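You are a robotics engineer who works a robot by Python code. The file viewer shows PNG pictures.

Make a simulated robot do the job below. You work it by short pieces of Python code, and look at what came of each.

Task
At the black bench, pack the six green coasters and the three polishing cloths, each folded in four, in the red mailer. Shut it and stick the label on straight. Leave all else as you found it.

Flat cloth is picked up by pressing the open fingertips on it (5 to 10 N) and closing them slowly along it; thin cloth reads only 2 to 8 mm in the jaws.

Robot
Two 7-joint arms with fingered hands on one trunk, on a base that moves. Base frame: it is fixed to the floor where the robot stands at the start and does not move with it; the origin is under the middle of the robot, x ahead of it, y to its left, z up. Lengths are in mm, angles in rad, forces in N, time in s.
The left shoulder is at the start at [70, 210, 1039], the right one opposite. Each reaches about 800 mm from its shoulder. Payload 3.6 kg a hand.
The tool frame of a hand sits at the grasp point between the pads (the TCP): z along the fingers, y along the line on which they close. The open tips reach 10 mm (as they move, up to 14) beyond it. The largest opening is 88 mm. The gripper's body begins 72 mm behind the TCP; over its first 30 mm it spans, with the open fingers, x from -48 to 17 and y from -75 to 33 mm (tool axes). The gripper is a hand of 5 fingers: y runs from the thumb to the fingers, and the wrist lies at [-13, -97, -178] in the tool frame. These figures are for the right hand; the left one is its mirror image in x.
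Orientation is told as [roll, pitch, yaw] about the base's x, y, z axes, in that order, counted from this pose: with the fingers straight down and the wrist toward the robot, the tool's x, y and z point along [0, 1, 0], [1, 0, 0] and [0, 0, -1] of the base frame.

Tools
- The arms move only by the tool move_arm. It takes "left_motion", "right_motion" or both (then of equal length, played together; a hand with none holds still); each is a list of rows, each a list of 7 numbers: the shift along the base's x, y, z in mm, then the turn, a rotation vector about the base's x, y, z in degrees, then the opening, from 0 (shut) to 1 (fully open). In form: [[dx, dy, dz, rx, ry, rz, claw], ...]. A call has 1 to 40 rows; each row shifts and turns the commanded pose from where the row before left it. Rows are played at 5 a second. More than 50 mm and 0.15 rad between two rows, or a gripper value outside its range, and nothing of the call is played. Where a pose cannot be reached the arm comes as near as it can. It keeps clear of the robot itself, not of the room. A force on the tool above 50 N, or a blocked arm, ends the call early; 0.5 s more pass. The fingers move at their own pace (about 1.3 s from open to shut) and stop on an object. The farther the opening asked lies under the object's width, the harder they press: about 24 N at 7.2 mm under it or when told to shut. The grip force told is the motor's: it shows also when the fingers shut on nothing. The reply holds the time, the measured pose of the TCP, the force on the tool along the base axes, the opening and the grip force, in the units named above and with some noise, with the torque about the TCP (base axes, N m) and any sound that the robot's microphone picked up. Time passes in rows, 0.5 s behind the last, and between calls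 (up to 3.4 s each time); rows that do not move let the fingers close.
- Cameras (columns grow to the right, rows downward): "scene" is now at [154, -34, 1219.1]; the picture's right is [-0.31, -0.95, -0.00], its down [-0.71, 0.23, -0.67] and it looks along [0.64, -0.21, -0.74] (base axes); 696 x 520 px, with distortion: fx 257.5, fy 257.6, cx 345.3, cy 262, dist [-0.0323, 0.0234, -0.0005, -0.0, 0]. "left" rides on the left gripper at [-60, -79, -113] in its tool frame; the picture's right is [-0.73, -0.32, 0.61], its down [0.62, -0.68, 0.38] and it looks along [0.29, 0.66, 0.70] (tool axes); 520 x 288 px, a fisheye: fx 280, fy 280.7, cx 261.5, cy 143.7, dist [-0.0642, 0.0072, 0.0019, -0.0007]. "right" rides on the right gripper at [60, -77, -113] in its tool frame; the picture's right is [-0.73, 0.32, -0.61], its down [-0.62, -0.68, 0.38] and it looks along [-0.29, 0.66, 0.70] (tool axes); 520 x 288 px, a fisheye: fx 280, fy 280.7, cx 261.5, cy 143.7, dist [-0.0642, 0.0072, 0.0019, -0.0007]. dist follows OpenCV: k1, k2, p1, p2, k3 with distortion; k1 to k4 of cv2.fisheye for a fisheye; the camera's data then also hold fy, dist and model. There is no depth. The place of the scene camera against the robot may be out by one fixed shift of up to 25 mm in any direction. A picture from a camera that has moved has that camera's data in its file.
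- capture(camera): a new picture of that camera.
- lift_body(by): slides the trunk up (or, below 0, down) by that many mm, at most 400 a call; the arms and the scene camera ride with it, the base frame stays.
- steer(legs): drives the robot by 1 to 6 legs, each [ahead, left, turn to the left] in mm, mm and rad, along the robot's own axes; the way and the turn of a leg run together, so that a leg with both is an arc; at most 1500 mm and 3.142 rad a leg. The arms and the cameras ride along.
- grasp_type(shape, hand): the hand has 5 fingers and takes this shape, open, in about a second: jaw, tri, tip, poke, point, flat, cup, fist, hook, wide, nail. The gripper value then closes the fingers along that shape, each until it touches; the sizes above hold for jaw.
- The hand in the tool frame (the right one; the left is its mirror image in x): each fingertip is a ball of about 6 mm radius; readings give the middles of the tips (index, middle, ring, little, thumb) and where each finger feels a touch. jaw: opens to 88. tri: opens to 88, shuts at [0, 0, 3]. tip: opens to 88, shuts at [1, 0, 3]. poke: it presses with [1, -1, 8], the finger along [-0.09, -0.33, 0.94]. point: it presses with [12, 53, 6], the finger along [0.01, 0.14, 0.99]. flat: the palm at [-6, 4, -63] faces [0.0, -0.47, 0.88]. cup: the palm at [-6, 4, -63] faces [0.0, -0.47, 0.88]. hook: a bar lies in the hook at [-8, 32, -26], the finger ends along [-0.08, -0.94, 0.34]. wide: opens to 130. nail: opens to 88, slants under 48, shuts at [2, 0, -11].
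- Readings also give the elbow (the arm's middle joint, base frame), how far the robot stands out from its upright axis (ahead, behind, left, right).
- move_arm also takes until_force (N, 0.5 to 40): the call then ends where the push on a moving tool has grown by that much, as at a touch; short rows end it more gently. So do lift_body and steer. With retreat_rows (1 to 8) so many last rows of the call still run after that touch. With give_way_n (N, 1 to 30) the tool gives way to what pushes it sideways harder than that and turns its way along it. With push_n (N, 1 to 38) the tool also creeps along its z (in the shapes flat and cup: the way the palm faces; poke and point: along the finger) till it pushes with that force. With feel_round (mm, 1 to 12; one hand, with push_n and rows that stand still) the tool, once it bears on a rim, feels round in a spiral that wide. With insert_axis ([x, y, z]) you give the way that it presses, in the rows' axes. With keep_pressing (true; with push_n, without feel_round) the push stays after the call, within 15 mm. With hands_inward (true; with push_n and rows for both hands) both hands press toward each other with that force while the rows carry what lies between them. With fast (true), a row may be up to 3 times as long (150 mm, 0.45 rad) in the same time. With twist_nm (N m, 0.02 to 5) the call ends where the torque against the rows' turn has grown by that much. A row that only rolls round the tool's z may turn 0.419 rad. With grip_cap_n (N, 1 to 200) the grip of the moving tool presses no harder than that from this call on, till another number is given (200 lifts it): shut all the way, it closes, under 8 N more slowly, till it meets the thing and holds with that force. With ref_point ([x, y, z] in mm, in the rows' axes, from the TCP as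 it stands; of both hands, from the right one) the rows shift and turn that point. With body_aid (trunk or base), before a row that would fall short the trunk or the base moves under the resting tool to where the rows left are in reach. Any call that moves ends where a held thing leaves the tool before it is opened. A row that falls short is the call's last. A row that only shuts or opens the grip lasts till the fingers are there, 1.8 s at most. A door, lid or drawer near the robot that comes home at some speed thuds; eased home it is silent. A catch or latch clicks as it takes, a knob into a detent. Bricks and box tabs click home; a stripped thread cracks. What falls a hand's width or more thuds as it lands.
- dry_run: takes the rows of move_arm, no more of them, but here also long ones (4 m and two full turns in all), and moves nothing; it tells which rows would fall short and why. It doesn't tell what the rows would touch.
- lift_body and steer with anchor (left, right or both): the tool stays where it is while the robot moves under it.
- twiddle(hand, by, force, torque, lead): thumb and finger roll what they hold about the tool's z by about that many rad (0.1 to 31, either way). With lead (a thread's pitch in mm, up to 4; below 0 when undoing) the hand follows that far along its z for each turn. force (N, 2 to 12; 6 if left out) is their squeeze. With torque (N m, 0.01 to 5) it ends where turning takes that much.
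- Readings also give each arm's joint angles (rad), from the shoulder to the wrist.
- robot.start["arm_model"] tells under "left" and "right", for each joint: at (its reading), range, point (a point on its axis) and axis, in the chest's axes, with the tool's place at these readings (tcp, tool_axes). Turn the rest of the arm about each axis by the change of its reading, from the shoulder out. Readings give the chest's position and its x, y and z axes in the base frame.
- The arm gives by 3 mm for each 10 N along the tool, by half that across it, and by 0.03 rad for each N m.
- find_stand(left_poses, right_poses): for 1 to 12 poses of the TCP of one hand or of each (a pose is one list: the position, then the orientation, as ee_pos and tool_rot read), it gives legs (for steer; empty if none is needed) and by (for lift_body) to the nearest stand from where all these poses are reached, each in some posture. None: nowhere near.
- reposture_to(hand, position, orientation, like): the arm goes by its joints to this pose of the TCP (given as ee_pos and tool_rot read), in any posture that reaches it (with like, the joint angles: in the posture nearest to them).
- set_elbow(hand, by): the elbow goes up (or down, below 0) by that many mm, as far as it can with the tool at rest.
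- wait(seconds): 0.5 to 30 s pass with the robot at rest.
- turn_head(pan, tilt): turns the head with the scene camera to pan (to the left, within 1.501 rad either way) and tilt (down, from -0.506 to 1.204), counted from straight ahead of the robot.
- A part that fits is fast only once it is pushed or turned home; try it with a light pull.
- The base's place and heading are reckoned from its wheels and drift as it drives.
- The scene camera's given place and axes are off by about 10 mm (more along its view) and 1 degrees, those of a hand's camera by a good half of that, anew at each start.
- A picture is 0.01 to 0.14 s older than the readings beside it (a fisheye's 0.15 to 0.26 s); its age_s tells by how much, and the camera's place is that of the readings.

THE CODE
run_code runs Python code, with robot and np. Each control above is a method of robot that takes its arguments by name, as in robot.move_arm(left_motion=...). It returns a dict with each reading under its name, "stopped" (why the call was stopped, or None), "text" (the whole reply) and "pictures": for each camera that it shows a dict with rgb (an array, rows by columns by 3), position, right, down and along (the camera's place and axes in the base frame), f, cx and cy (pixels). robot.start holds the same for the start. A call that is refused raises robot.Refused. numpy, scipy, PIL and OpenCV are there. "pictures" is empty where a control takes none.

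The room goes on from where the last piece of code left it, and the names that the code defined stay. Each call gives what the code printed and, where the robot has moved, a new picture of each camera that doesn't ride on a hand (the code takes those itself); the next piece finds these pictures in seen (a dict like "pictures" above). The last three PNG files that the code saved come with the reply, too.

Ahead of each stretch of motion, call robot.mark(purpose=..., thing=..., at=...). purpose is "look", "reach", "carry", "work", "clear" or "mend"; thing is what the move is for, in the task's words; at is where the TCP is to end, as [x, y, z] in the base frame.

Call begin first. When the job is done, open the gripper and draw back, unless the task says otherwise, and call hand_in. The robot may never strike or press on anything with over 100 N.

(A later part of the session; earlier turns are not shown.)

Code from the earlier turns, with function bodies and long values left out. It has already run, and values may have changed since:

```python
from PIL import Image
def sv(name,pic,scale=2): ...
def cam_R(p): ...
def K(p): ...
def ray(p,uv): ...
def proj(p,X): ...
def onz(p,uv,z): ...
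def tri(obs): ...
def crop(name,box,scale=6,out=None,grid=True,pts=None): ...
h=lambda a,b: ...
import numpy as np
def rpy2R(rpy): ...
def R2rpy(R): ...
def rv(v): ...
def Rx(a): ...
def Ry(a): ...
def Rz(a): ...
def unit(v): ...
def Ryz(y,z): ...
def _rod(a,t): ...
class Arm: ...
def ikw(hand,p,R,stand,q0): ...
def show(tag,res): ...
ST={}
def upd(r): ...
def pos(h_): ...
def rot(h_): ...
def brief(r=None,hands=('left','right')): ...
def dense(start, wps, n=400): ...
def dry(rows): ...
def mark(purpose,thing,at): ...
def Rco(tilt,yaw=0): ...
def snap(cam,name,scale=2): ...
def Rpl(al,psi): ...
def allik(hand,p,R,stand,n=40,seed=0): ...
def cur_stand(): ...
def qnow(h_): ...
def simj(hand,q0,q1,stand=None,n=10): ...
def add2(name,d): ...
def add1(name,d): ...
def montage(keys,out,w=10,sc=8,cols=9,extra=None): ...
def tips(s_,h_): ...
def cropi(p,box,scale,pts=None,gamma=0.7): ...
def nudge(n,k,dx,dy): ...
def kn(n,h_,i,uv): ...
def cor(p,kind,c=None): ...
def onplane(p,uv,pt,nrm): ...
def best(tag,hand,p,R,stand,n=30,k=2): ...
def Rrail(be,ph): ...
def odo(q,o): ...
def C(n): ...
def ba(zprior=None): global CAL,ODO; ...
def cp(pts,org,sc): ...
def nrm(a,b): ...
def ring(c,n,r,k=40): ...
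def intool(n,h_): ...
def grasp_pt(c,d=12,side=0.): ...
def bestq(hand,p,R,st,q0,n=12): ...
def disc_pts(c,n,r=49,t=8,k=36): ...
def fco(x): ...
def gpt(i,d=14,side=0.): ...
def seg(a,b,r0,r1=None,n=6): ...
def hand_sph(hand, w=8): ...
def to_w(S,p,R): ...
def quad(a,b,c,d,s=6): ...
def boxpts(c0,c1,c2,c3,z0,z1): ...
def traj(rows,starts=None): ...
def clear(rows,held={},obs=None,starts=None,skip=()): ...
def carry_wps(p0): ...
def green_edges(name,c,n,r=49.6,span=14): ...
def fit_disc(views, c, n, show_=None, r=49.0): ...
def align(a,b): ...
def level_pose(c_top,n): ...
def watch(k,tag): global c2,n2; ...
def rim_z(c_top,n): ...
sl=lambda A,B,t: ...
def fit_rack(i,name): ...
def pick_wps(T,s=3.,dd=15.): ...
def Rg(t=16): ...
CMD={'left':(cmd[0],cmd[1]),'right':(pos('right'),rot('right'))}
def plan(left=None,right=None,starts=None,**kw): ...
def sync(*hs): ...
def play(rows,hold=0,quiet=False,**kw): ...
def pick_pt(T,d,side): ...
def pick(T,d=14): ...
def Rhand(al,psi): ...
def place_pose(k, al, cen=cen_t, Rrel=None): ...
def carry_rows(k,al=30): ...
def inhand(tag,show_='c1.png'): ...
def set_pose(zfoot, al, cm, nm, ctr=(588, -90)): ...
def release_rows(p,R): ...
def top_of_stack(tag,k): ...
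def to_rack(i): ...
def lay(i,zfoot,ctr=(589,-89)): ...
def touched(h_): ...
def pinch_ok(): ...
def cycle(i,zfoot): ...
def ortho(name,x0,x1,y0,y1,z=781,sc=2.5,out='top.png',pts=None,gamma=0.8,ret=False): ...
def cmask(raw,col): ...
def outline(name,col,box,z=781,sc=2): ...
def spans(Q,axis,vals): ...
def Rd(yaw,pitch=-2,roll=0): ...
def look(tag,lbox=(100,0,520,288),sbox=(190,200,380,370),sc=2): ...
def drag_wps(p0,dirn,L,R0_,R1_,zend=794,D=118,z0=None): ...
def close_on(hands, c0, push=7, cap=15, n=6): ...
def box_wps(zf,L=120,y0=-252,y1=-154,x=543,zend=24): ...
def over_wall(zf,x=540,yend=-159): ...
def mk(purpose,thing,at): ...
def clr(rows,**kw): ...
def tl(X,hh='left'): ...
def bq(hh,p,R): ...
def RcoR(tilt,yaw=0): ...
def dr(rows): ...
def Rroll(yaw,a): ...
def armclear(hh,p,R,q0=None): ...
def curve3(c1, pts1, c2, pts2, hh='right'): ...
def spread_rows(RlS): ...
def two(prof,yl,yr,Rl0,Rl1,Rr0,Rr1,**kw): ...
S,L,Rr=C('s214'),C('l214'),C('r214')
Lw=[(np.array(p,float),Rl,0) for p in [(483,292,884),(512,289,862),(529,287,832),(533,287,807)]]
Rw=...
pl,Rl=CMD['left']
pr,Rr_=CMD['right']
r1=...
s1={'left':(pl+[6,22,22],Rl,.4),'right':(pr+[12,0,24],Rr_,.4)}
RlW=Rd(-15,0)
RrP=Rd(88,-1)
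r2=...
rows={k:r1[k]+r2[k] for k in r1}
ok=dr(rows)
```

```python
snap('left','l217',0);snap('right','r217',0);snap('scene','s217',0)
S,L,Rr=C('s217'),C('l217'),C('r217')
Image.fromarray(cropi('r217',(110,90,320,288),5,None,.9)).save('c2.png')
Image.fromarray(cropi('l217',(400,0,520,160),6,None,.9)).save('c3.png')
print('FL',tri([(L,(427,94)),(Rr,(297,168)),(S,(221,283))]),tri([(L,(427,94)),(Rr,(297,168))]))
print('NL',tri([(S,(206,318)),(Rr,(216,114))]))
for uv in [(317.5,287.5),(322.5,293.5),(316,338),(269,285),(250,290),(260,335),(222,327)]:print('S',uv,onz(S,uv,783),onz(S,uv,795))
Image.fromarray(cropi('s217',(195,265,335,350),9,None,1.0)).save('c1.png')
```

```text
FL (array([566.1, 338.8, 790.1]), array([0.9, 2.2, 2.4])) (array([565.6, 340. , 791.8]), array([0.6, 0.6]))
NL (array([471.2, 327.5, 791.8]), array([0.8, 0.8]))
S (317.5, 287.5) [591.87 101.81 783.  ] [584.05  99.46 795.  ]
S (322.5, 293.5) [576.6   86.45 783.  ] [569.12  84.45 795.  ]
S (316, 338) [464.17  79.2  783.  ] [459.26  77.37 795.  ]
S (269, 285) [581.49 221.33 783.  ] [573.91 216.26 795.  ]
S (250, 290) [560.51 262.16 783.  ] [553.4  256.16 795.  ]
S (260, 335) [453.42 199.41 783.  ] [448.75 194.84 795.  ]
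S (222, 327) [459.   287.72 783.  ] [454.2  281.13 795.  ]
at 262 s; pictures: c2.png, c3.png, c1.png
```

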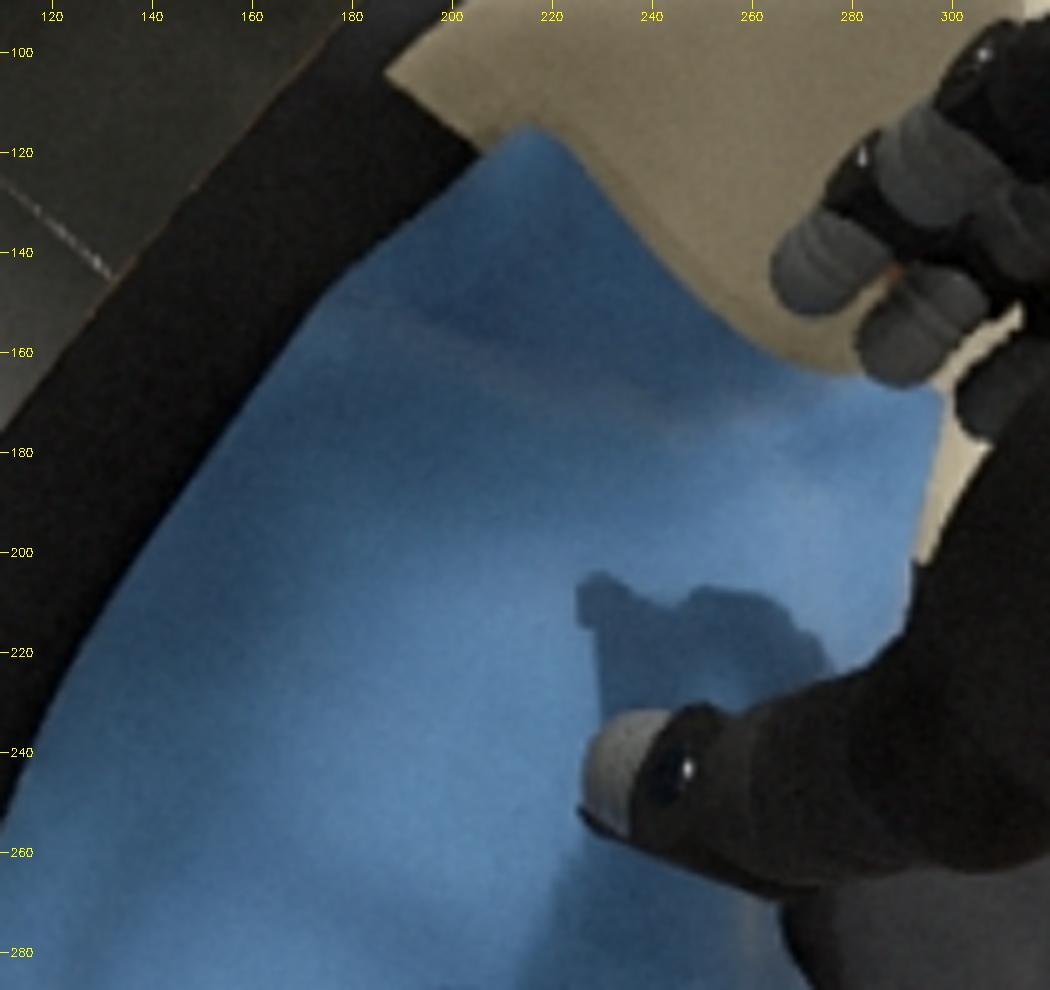

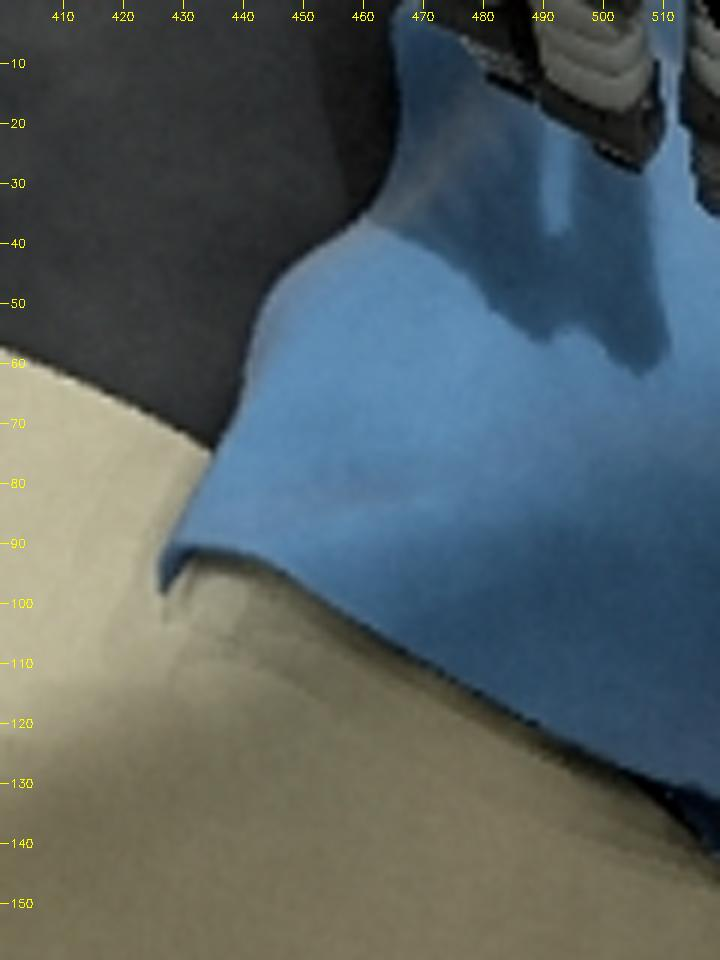

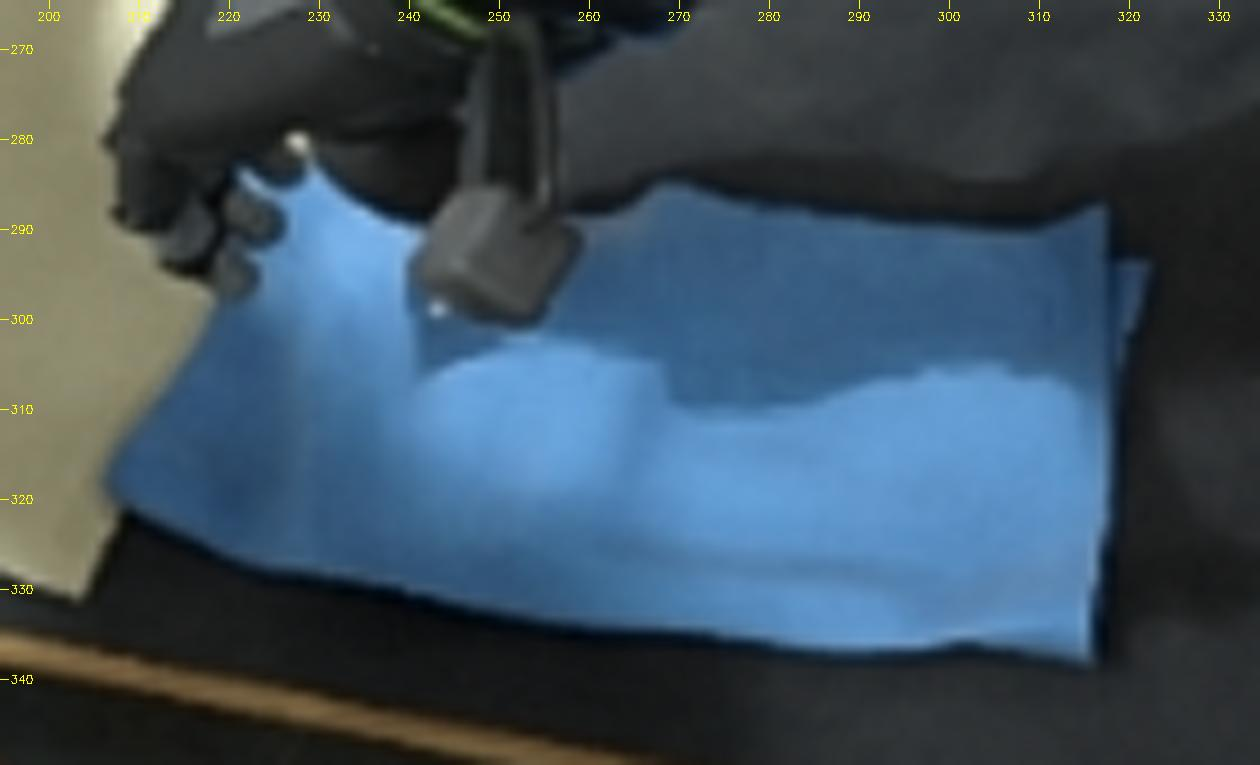

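```python
sync('right')
RrP=Rd(93,-1)
rows=plan(right=[(np.array([510,275,822.]),RrP,.55),(np.array([512,280,798.]),RrP,.55)],step=22)
ok=dr(rows)
mk('reach','blue polishing cloth',[512,280,792])
r=play(rows,quiet=True)
r=close_on(['right'],.55,push=7,cap=15)
look('218',sbox=(190,230,370,370))
```

```text
5 every row is in reach
t 266.1 stopped: stopped in row 4 (right hand): the held thing left the tool; the commanded pose is now the measured one
  right [512.5, 280.0, 793.1] [-0.003, -0.017, 1.621] F [-0.1, 3.0, 2.2] w 38.6 gf 0.1 q [1.28, -0.15, -1.67, 1.1, 1.48, -0.74, -0.24] elb [467.0, -102.0, 1030.0]
  ! left_mean force: [0.21, -1.64, -3.38]
  ! right_mean force: [0.23, 2.7, 2.24]
  ! right joints allow a turn about the tool's z of: [1.396, -0.524]
  ! stopped in row 4 (right hand): the held thing left the tool; the commanded pose is now the measured one
t 268.9 stopped: stopped in row 5 (right hand): the held thing left the tool; the commanded pose is now the measured one
  right [512.6, 280.8, 791.0] [-0.005, -0.019, 1.62] F [0.6, 3.6, 6.5] w 0.0 gf 0.0 q [1.28, -0.15, -1.67, 1.09, 1.48, -0.74, -0.24] elb [466.0, -101.0, 1028.0]
  ! left_mean force: [0.18, -1.58, -3.23]
  ! right_mean force: [0.24, 3.36, 6.53]
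  ! right joints allow a turn about the tool's z of: [1.396, -0.524]
  ! stopped in row 5 (right hand): the held thing left the tool; the commanded pose is now the measured one
t 270.4 stopped: None
  right [512.3, 280.7, 791.3] [-0.005, -0.019, 1.621] F [0.1, 3.2, 7.3] w 0.0 gf 15.3 q [1.28, -0.15, -1.67, 1.09, 1.48, -0.74, -0.24] elb [466.0, -101.0, 1028.0]
  ! left_mean force: [0.06, -1.64, -3.39]
  ! right_mean force: [-0.42, 2.83, 6.83]
  ! right joints allow a turn about the tool's z of: [1.396, -0.524]
right [[2.8, 5.2, 3.0], [-9.9, 0.6, 2.4], [-24.3, -1.2, 0.2], [-35.3, 0.6, -9.3], [-1.7, 0.9, 1.8]]
at 270 s; pictures: scene, c2.png, c1.png
```

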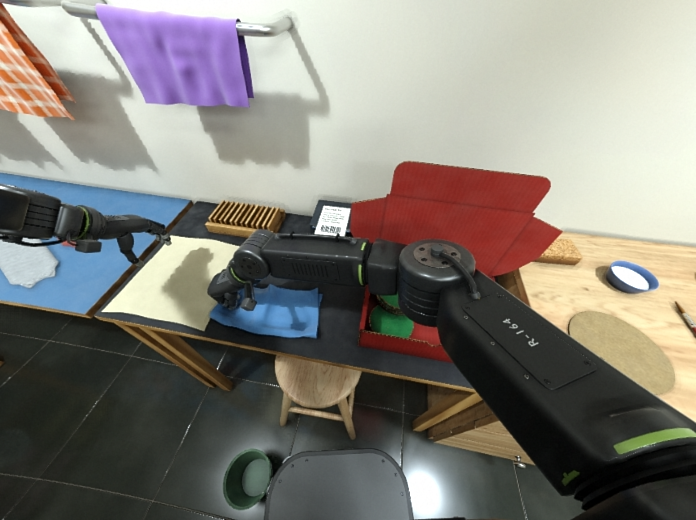

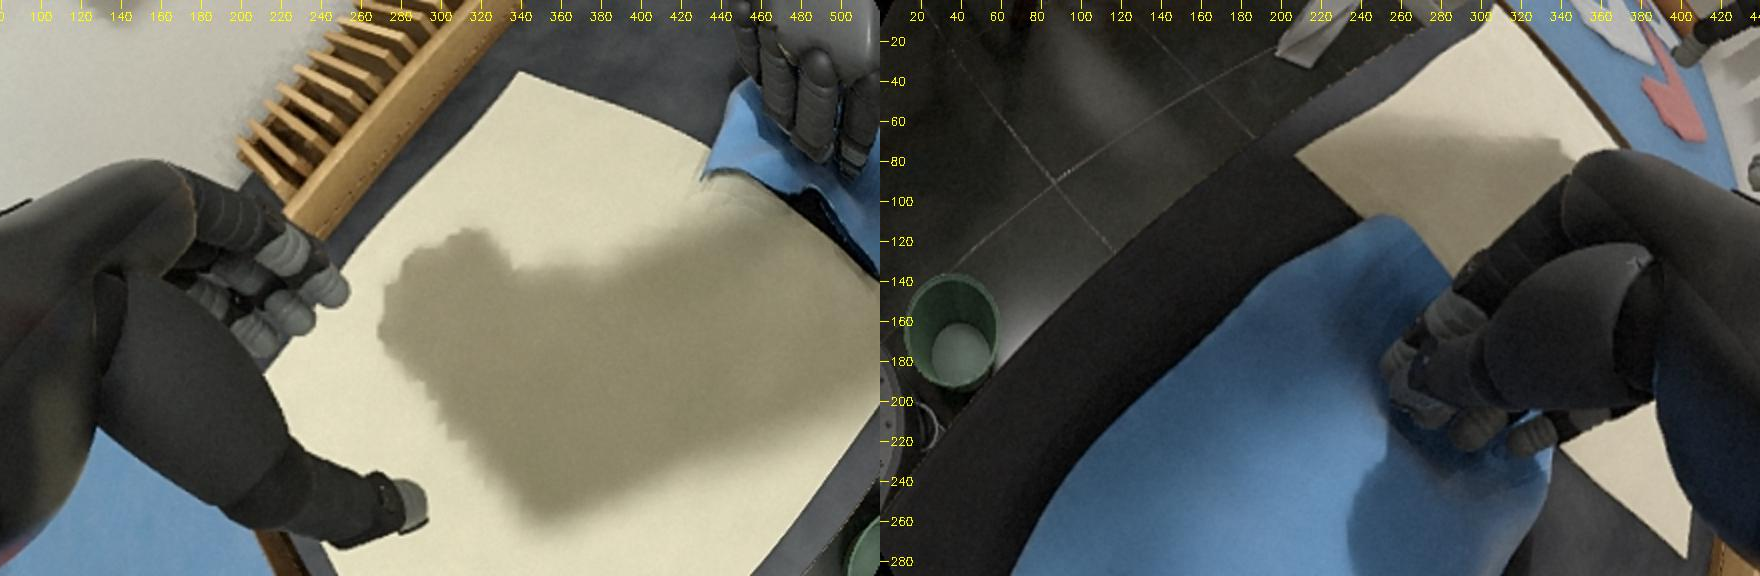

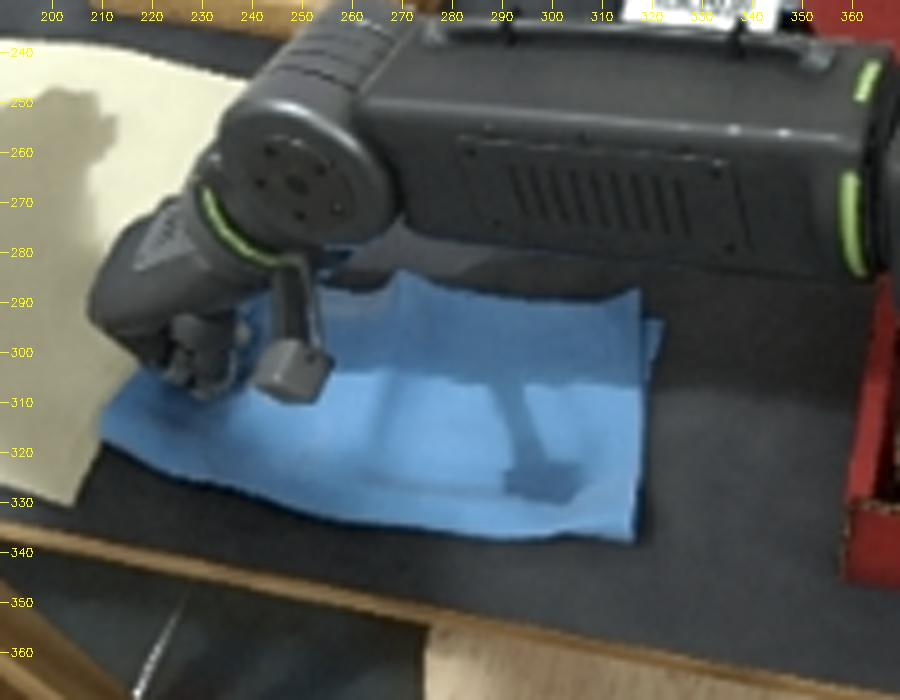

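```python
snap('left','l219',0);snap('right','r219',0)
Image.fromarray(cropi('r219',(200,100,360,260),6,None,.55)).save('c2.png')
Image.fromarray(cropi('l219',(410,20,520,150),8,None,.7)).save('c3.png')
print(ST['text'])
```

```text
time_s: 270.4
left_ee_pos: [574.7, 469.4, 875.1]
left_tool_rot: [0.002, 0.0, -0.265]
left_force: [-0.1, -1.4, -3.2]
left_mean force: [0.06, -1.64, -3.39]
left_torque: [0.15, -0.26, -0.01]
left_grip_width: 58.4
left_grip_force: 0.2
left_shape: jaw
left_fingertips: [[-5.7, 34.4, 3.6], [9.1, 36.5, 3.3], [23.2, 36.2, 0.6], [35.3, 36.7, -11.5], [0.0, -36.5, 2.5]]
left_joint angles: [-0.855, 2.524, -0.154, 1.485, -2.4, -0.44, -1.712]
left_elbow: [296.0, 404.0, 1258.0]
right_ee_pos: [512.3, 280.7, 791.3]
right_tool_rot: [-0.005, -0.019, 1.621]
right_force: [0.1, 3.2, 7.3]
right_mean force: [-0.42, 2.83, 6.83]
right_torque: [-0.51, -0.06, 0.11]
right_grip_width: 0.0
right_grip_force: 15.3
right_shape: jaw
right_fingertips: [[2.8, 5.2, 3.0], [-9.9, 0.6, 2.4], [-24.3, -1.2, 0.2], [-35.3, 0.6, -9.3], [-1.7, 0.9, 1.8]]
right_joint angles: [1.276, -0.154, -1.672, 1.093, 1.478, -0.735, -0.243]
right_elbow: [466.0, -101.0, 1028.0]
right joints allow a turn about the tool's z of: [1.396, -0.524]
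trunk travel left (down, up): [-653.0, 287.0]
robot x, y, heading: [92.3, -27.4, 0.172]
stands out: [620.0, 270.0, 510.0, 270.0]
chest position: [95.3, -27.2, 1117.3]
chest axes: [[0.985, 0.1728, -0.0026], [-0.1728, 0.985, -0.0015], [0.0023, 0.002, 1.0]]
head pan, tilt: [-0.051, 0.881]
at 270 s; pictures: c2.png, c3.png
```

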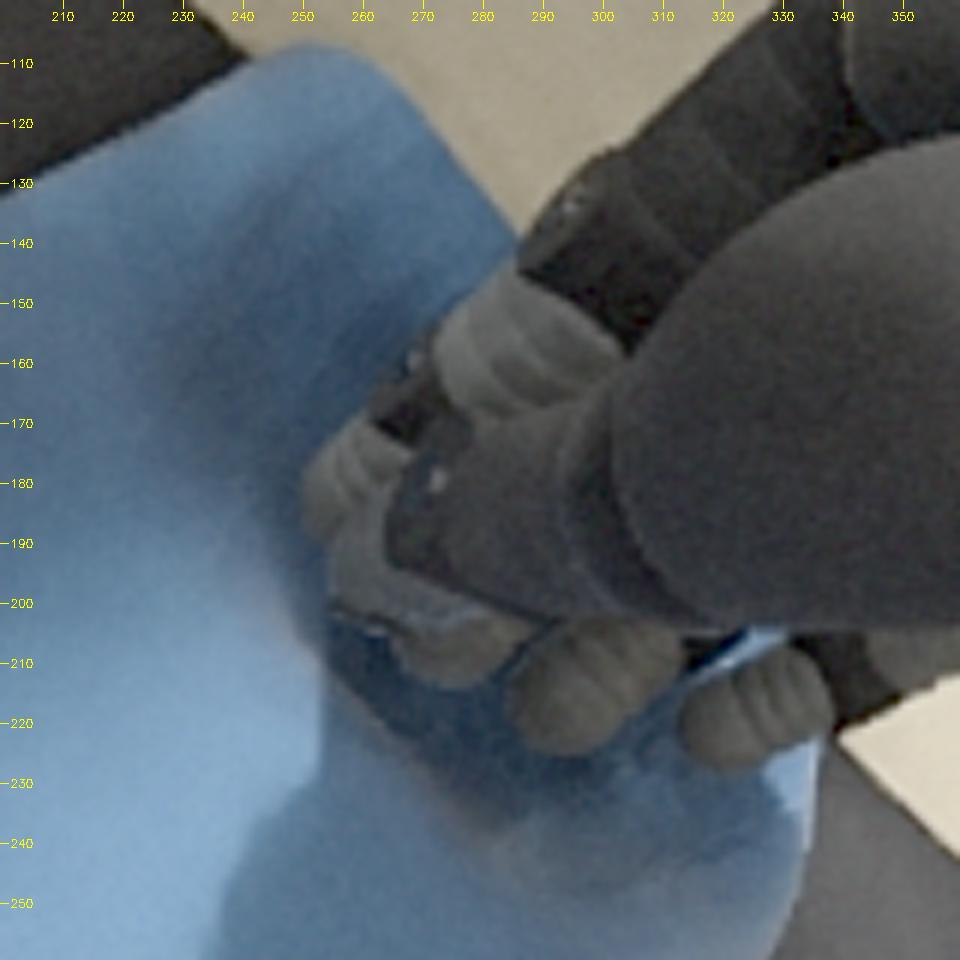

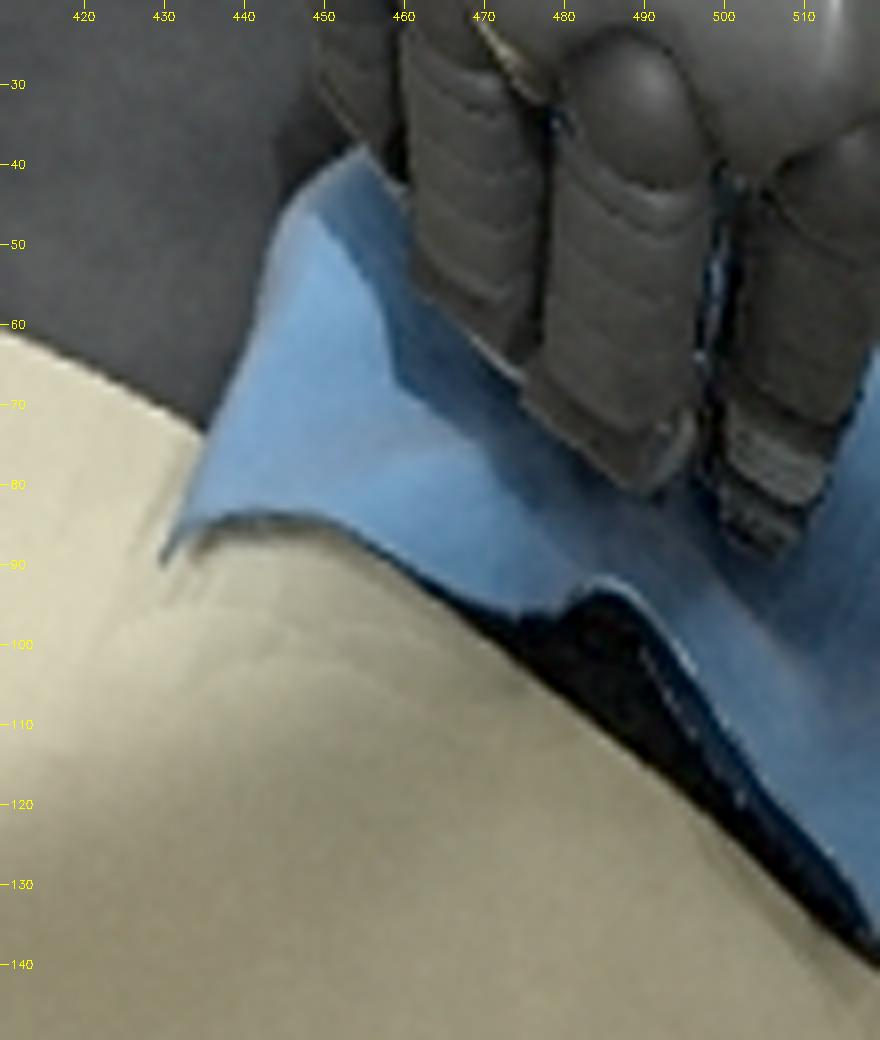

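```python
L=C('l219')
for uv in [(472,97),(486,93),(500,117),(519,139)]:print(uv,onz(L,uv,785),onz(L,uv,792))
def press_close(hands,c0,push,cap=15,n=8,pre=7):
    seq=[c0]*pre+list(np.linspace(c0,0,n+1)[1:])+[0]
    r=play({h_+'_motion':[[0,0,0,0,0,0,c] for c in seq] for h_ in hands},push_n=push,grip_cap_n=cap)
    k=0
    while r['stopped'] and k<3:
        k+=1;w={h_:min(c0,ST[h_+'_grip_width']/88) for h_ in hands}
        r=play({h_+'_motion':[[0,0,0,0,0,0,w[h_]*f] for f in(1,1,.8,.6,.4,.2,0,0)] if max(w.values())>.05 else [[0,0,0,0,0,0,0]]*3 for h_ in hands},push_n=push,grip_cap_n=cap)
    for h_ in hands:print(h_,r[h_+'_fingertips'])
    return r
sync('right')
mk('mend','blue polishing cloth',[514,274,790])
rows=plan(right=[(np.array([512,280,808.]),RrP,0),(np.array([513,277,818.]),RrP,.25),(np.array([514,274,812.]),RrP,.55),(np.array([514,274,792.5]),RrP,.55)],n=8)
r=play(rows)
```

```text
(472, 97) [532.34 317.91 785.  ] [530.56 321.84 792.  ]
(486, 93) [522.53 307.59 785.  ] [521.09 311.88 792.  ]
(500, 117) [502.4  320.11 785.  ] [501.66 323.97 792.  ]
(519, 139) [479.27 326.66 785.  ] [479.34 330.28 792.  ]
t 272.5 stopped: None
  right [513.9, 273.6, 791.3] [0.004, -0.016, 1.621] F [0.5, 2.3, 4.7] w 46.0 gf 0.1 q [1.24, -0.13, -1.61, 1.12, 1.42, -0.78, -0.25] elb [466.0, -109.0, 1017.0]
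  ! right joints allow a turn about the tool's z of: [1.396, -0.524]
at 272 s; pictures: scene
```

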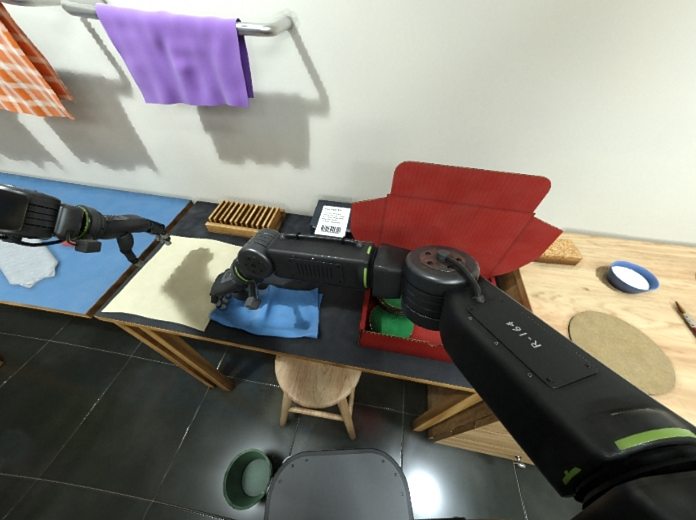

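```python
print(ST['right_fingertips'])
mk('reach','blue polishing cloth',[514,274,790])
r=press_close(['right'],.55,11,pre=4)
snap('left','l220',0);snap('right','r220',0)
Image.fromarray(cropi('r220',(180,100,360,270),5,None,.6)).save('c2.png')
Image.fromarray(cropi('l220',(410,0,520,150),6,None,.7)).save('c3.png')
```

```text
[[5.1, 29.8, 4.2], [-9.9, 28.7, 2.9], [-22.8, 30.6, 0.0], [-36.5, 32.6, -11.1], [-1.3, -29.7, 1.4]]
t 276.5 stopped: None
  right [513.9, 274.6, 790.1] [0.002, -0.021, 1.621] F [-0.4, 3.2, 10.8] w 11.3 gf 15.8 q [1.23, -0.13, -1.6, 1.11, 1.42, -0.78, -0.26] elb [465.0, -108.0, 1016.0]
  ! left_mean force: [0.2, -1.46, -3.52]
  ! right_mean force: [0.49, 3.55, 10.04]
  ! right joints allow a turn about the tool's z of: [1.396, -0.524]
right [[3.8, 9.8, 1.8], [-9.5, 12.3, 1.9], [-22.7, 8.2, 0.3], [-35.8, 9.5, -10.2], [0.8, -2.5, -0.8]]
at 276 s; pictures: scene, c2.png, c3.png
```

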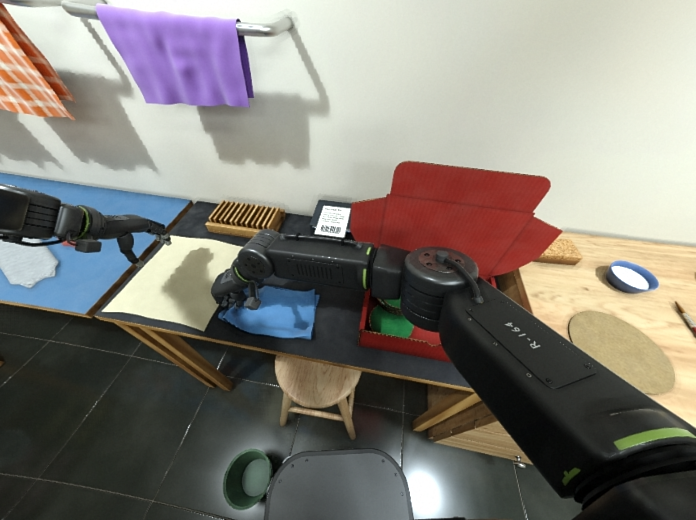

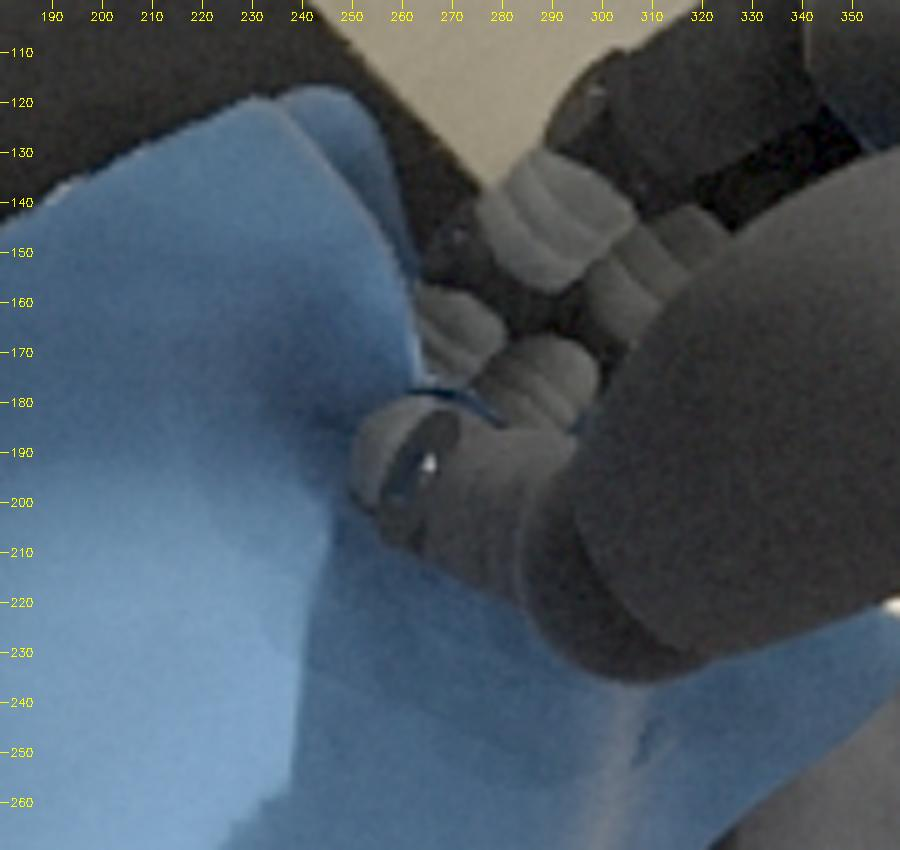

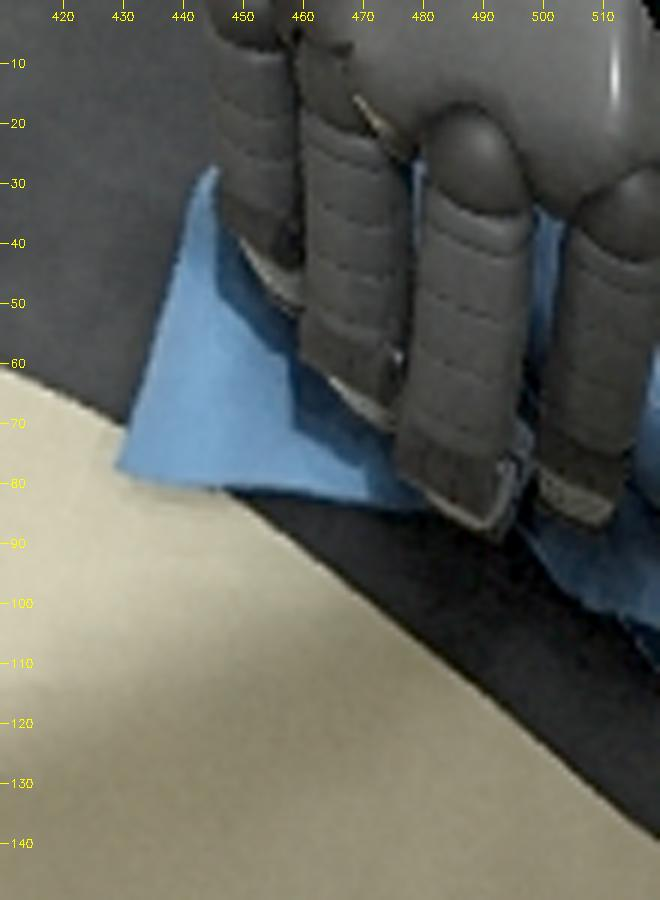

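```python
sync('right');pr,Rr_=CMD['right']
mk('carry','blue polishing cloth',[514,255,850])
rows={'right_motion':[[0,0,2,0,0,0,0],[0,0,2,0,0,0,0],[0,0,4,0,0,0,0],[0,-1,8,0,0,0,0],[0,-3,12,0,0,0,0],[0,-5,14,0,0,0,0],[0,-5,12,0,0,0,0]]}
r=play(rows,hold=1,grip_cap_n=18);print(r['right_fingertips'])
look('221',sbox=(190,230,370,370))
```

```text
right is off its command by [-0.5 -0.8 -4.4]
t 278.4 stopped: None
  right [513.4, 259.8, 839.7] [0.002, -0.021, 1.621] F [0.1, 3.0, 2.0] w 6.4 gf 18.2 q [1.31, -0.05, -1.56, 1.27, 1.41, -0.86, -0.16] elb [481.0, -130.0, 1040.0]
  ! right joints allow a turn about the tool's z of: [1.571, -0.698]
[[4.3, 10.5, 3.4], [-8.8, 9.1, 2.1], [-22.7, 6.1, -0.3], [-35.9, 7.5, -10.3], [2.4, -0.7, -0.8]]
at 279 s; pictures: scene, c2.png, c1.png
```

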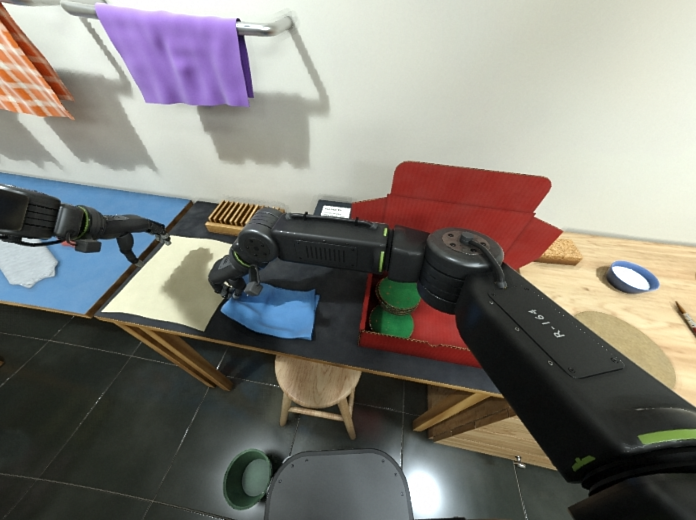

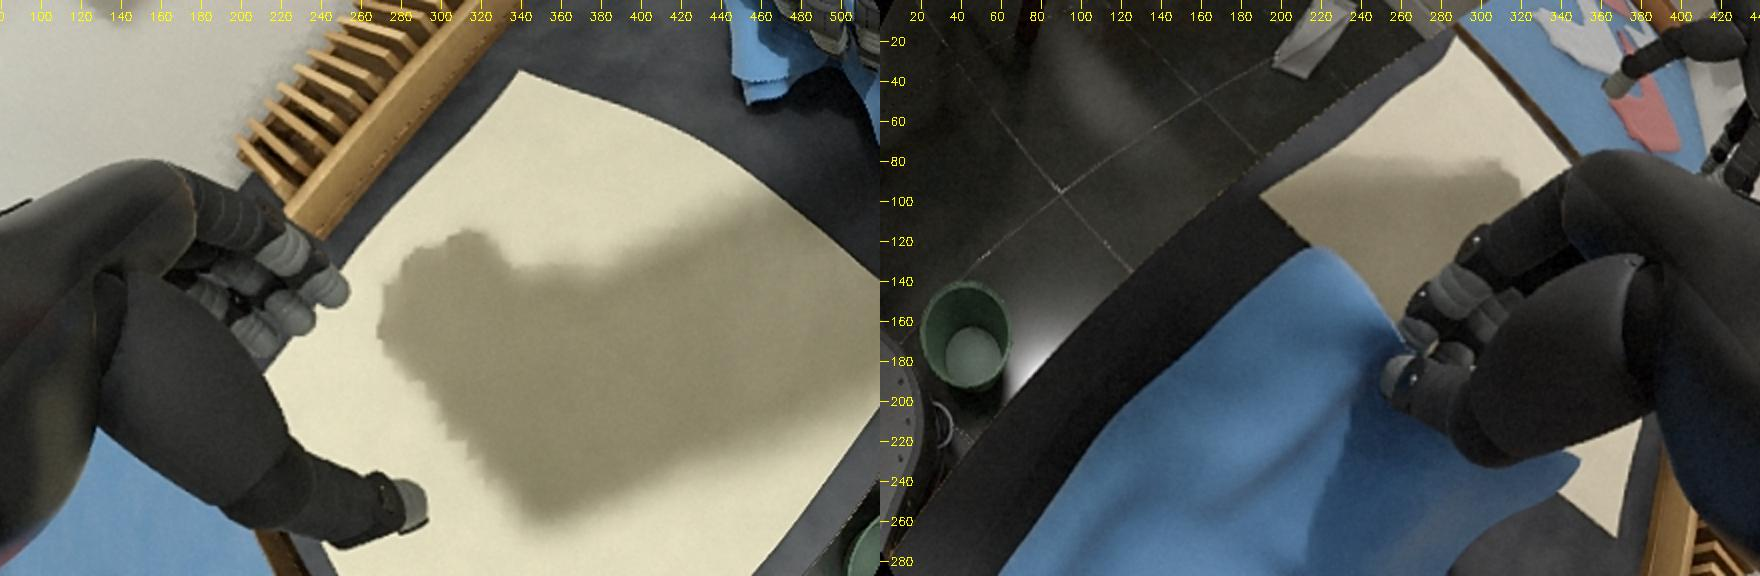

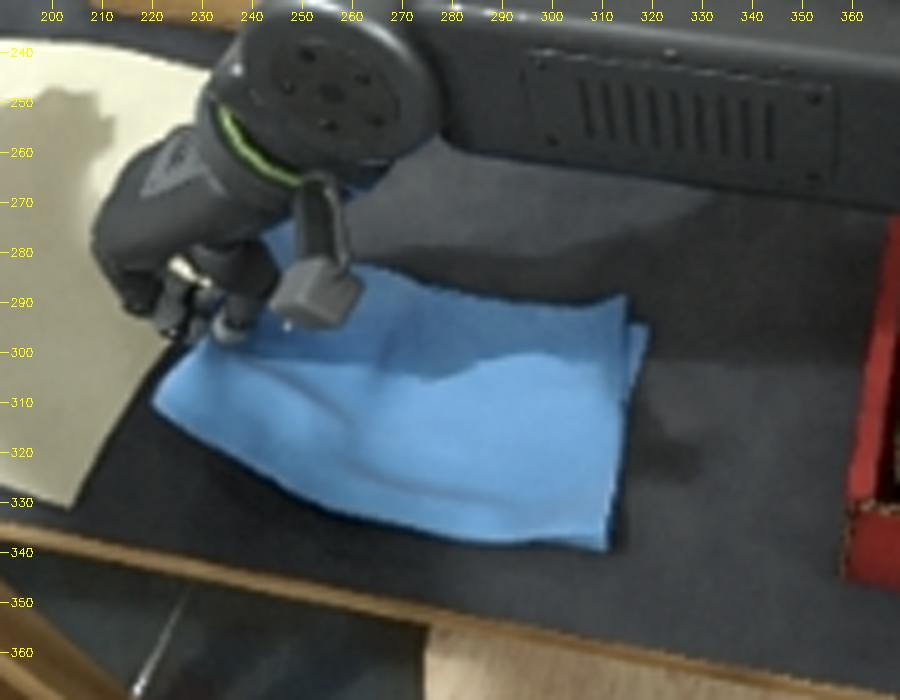

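```python
snap('left','l222',0);snap('right','r222',0)
L=C('l222');Rr=C('r222')
Image.fromarray(cropi('r222',(190,110,360,288),5,None,.6)).save('c2.png')
Image.fromarray(cropi('l222',(430,0,520,90),10,None,.7)).save('c3.png')
for uv in [(446,37),(453,52),(472,48),(519,72)]:print(uv,[onz(L,uv,z).round(0) for z in(783,800,815,830)])
print(tri([(L,(446,37)),(Rr,(349,229))]))
```

```text
(446, 37) [array([583., 269., 783.]), array([574., 283., 800.]), array([567., 295., 815.]), array([559., 307., 830.])]
(453, 52) [array([569., 283., 783.]), array([561., 295., 800.]), array([555., 306., 815.]), array([548., 317., 830.])]
(472, 48) [array([553., 269., 783.]), array([547., 283., 800.]), array([542., 295., 815.]), array([537., 306., 830.])]
(519, 72) [array([501., 268., 783.]), array([500., 282., 800.]), array([498., 294., 815.]), array([497., 306., 830.])]
(array([578.7, 290.5, 825.3]), array([16.5, 16.5]))
at 279 s; pictures: c2.png, c3.png
```

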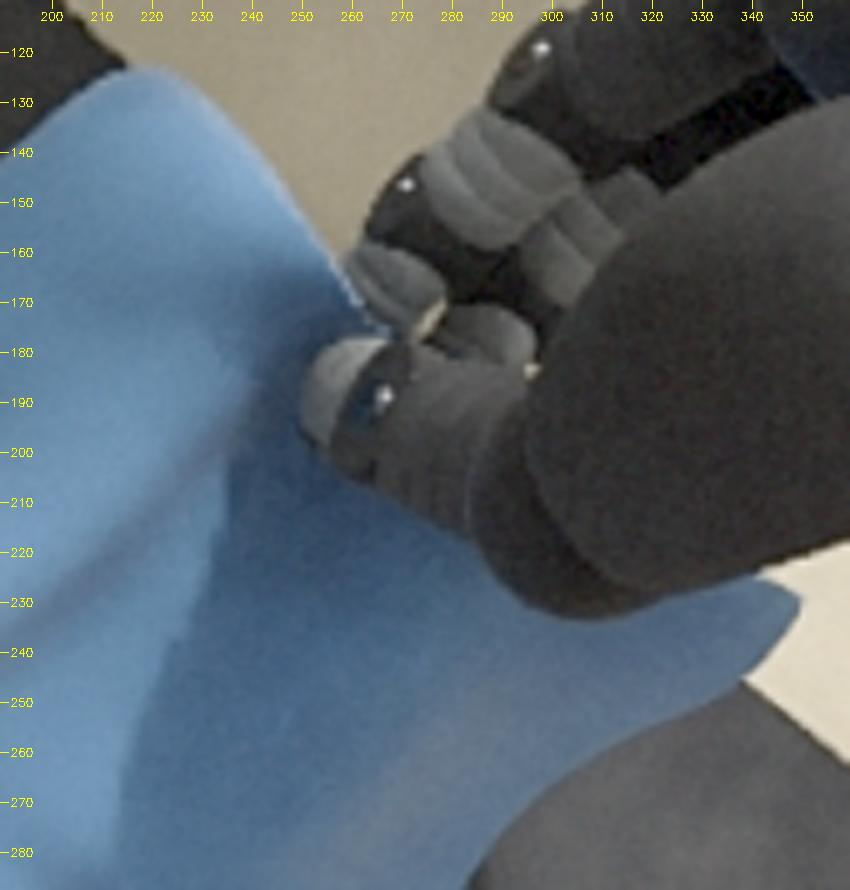

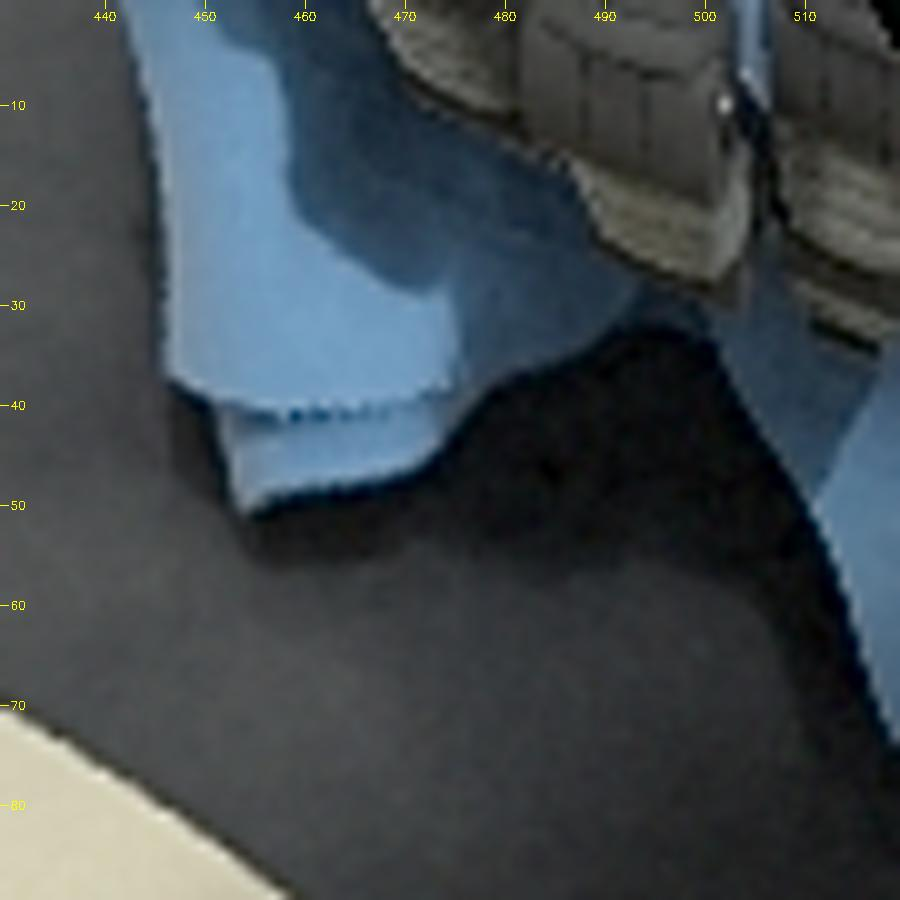

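```python
sync('right');pr,Rr_=CMD['right']
RB=Rd(87.3,0)
wps=[(np.array(p,float),sl(Rr_,RB,t),0) for p,t in [((516,222,895),.1),((522,165,965),.3),((530,100,1035),.5),((538,0,1062),.8),((544,-90,1058),1),((545,-148,1040),1)]]
rows=plan(right=wps,step=26)
ok=dr(rows);clr(rows)
if ok:
    mk('carry','blue polishing cloth',wps[-1][0])
    r=play(rows,hold=2)
    look('223',sbox=(330,130,520,380))
```

```text
22 every row is in reach
{}
t 284.9 stopped: None
  right [545.8, -148.1, 1040.6] [0.0, 0.005, 1.525] F [0.4, 2.8, 1.9] w 6.2 gf 17.7 q [1.64, 1.19, -1.31, 2.02, 2.04, -1.28, -0.5] elb [384.0, -470.0, 1135.0]
  ! left_mean force: [0.28, -1.67, -3.66]
  ! right_mean force: [-0.04, 2.65, 1.61]
  ! right joints allow a turn about the tool's z of: [2.793, -0.873]
at 287 s; pictures: scene, c2.png, c1.png
```

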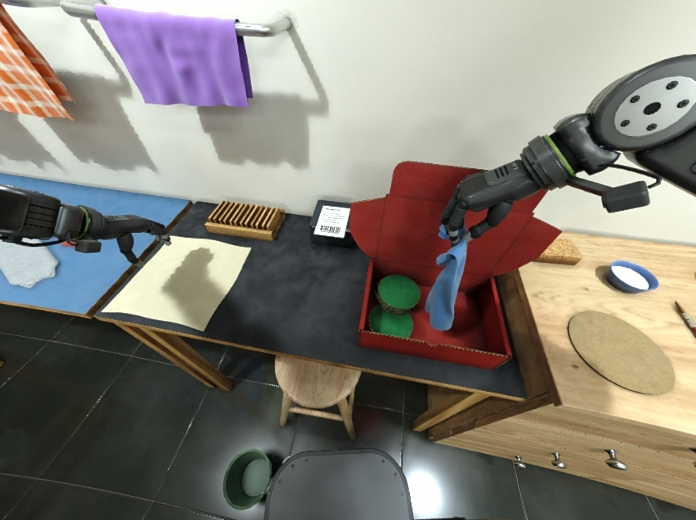

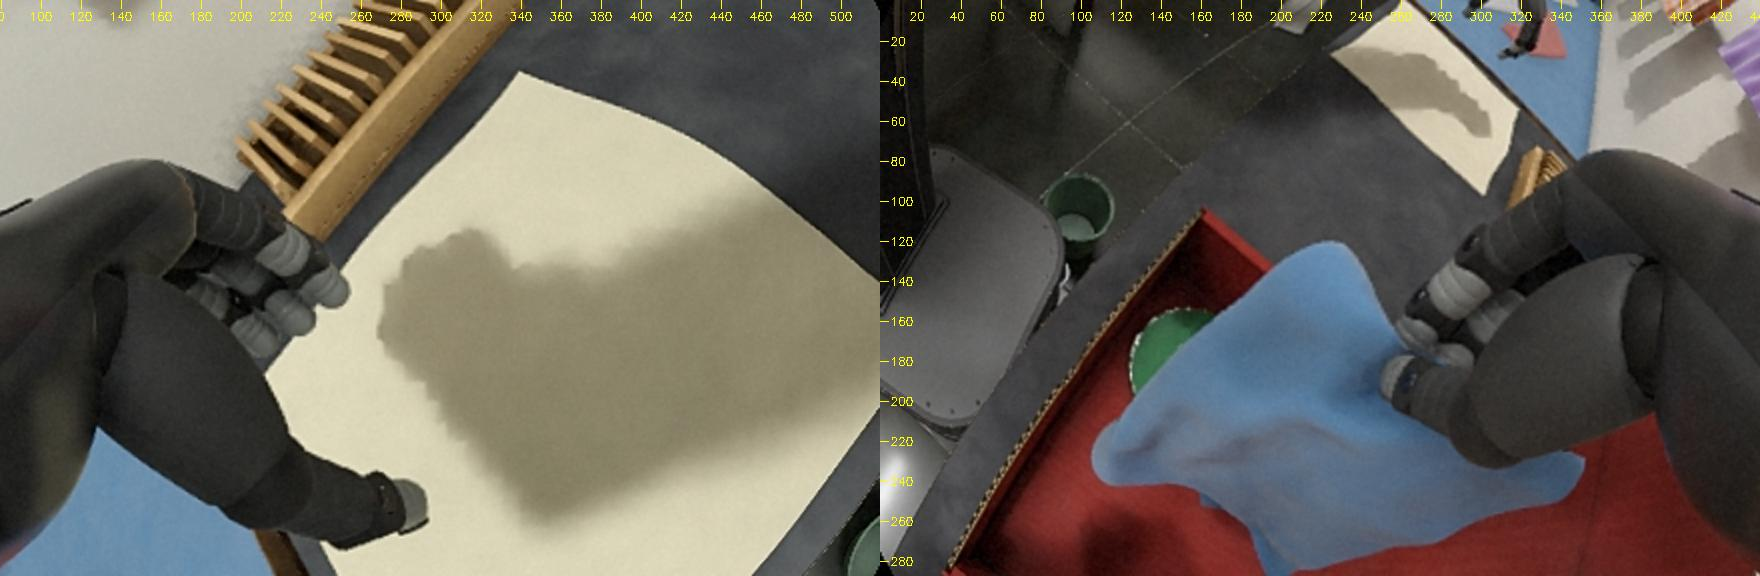

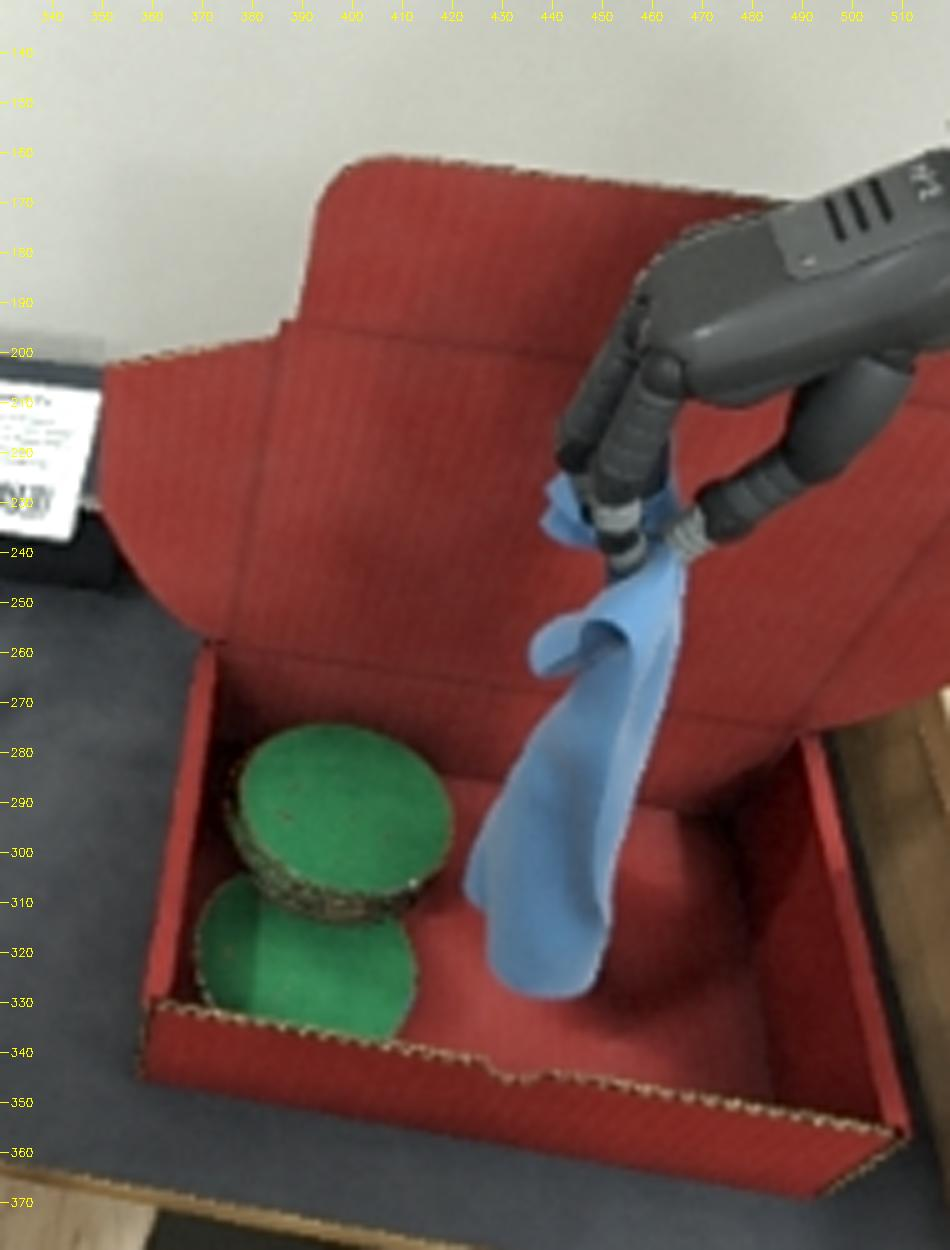

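```python
snap('left','l224',0);snap('right','r224',0);snap('scene','s224',0)
S,Rr=C('s224'),C('r224')
Image.fromarray(cropi('s224',(405,205,485,345),8,None,.9)).save('c1.png')
Image.fromarray(cropi('r224',(90,110,360,288),5,None,.8)).save('c2.png')
```

```text
at 287 s; pictures: c1.png, c2.png
```

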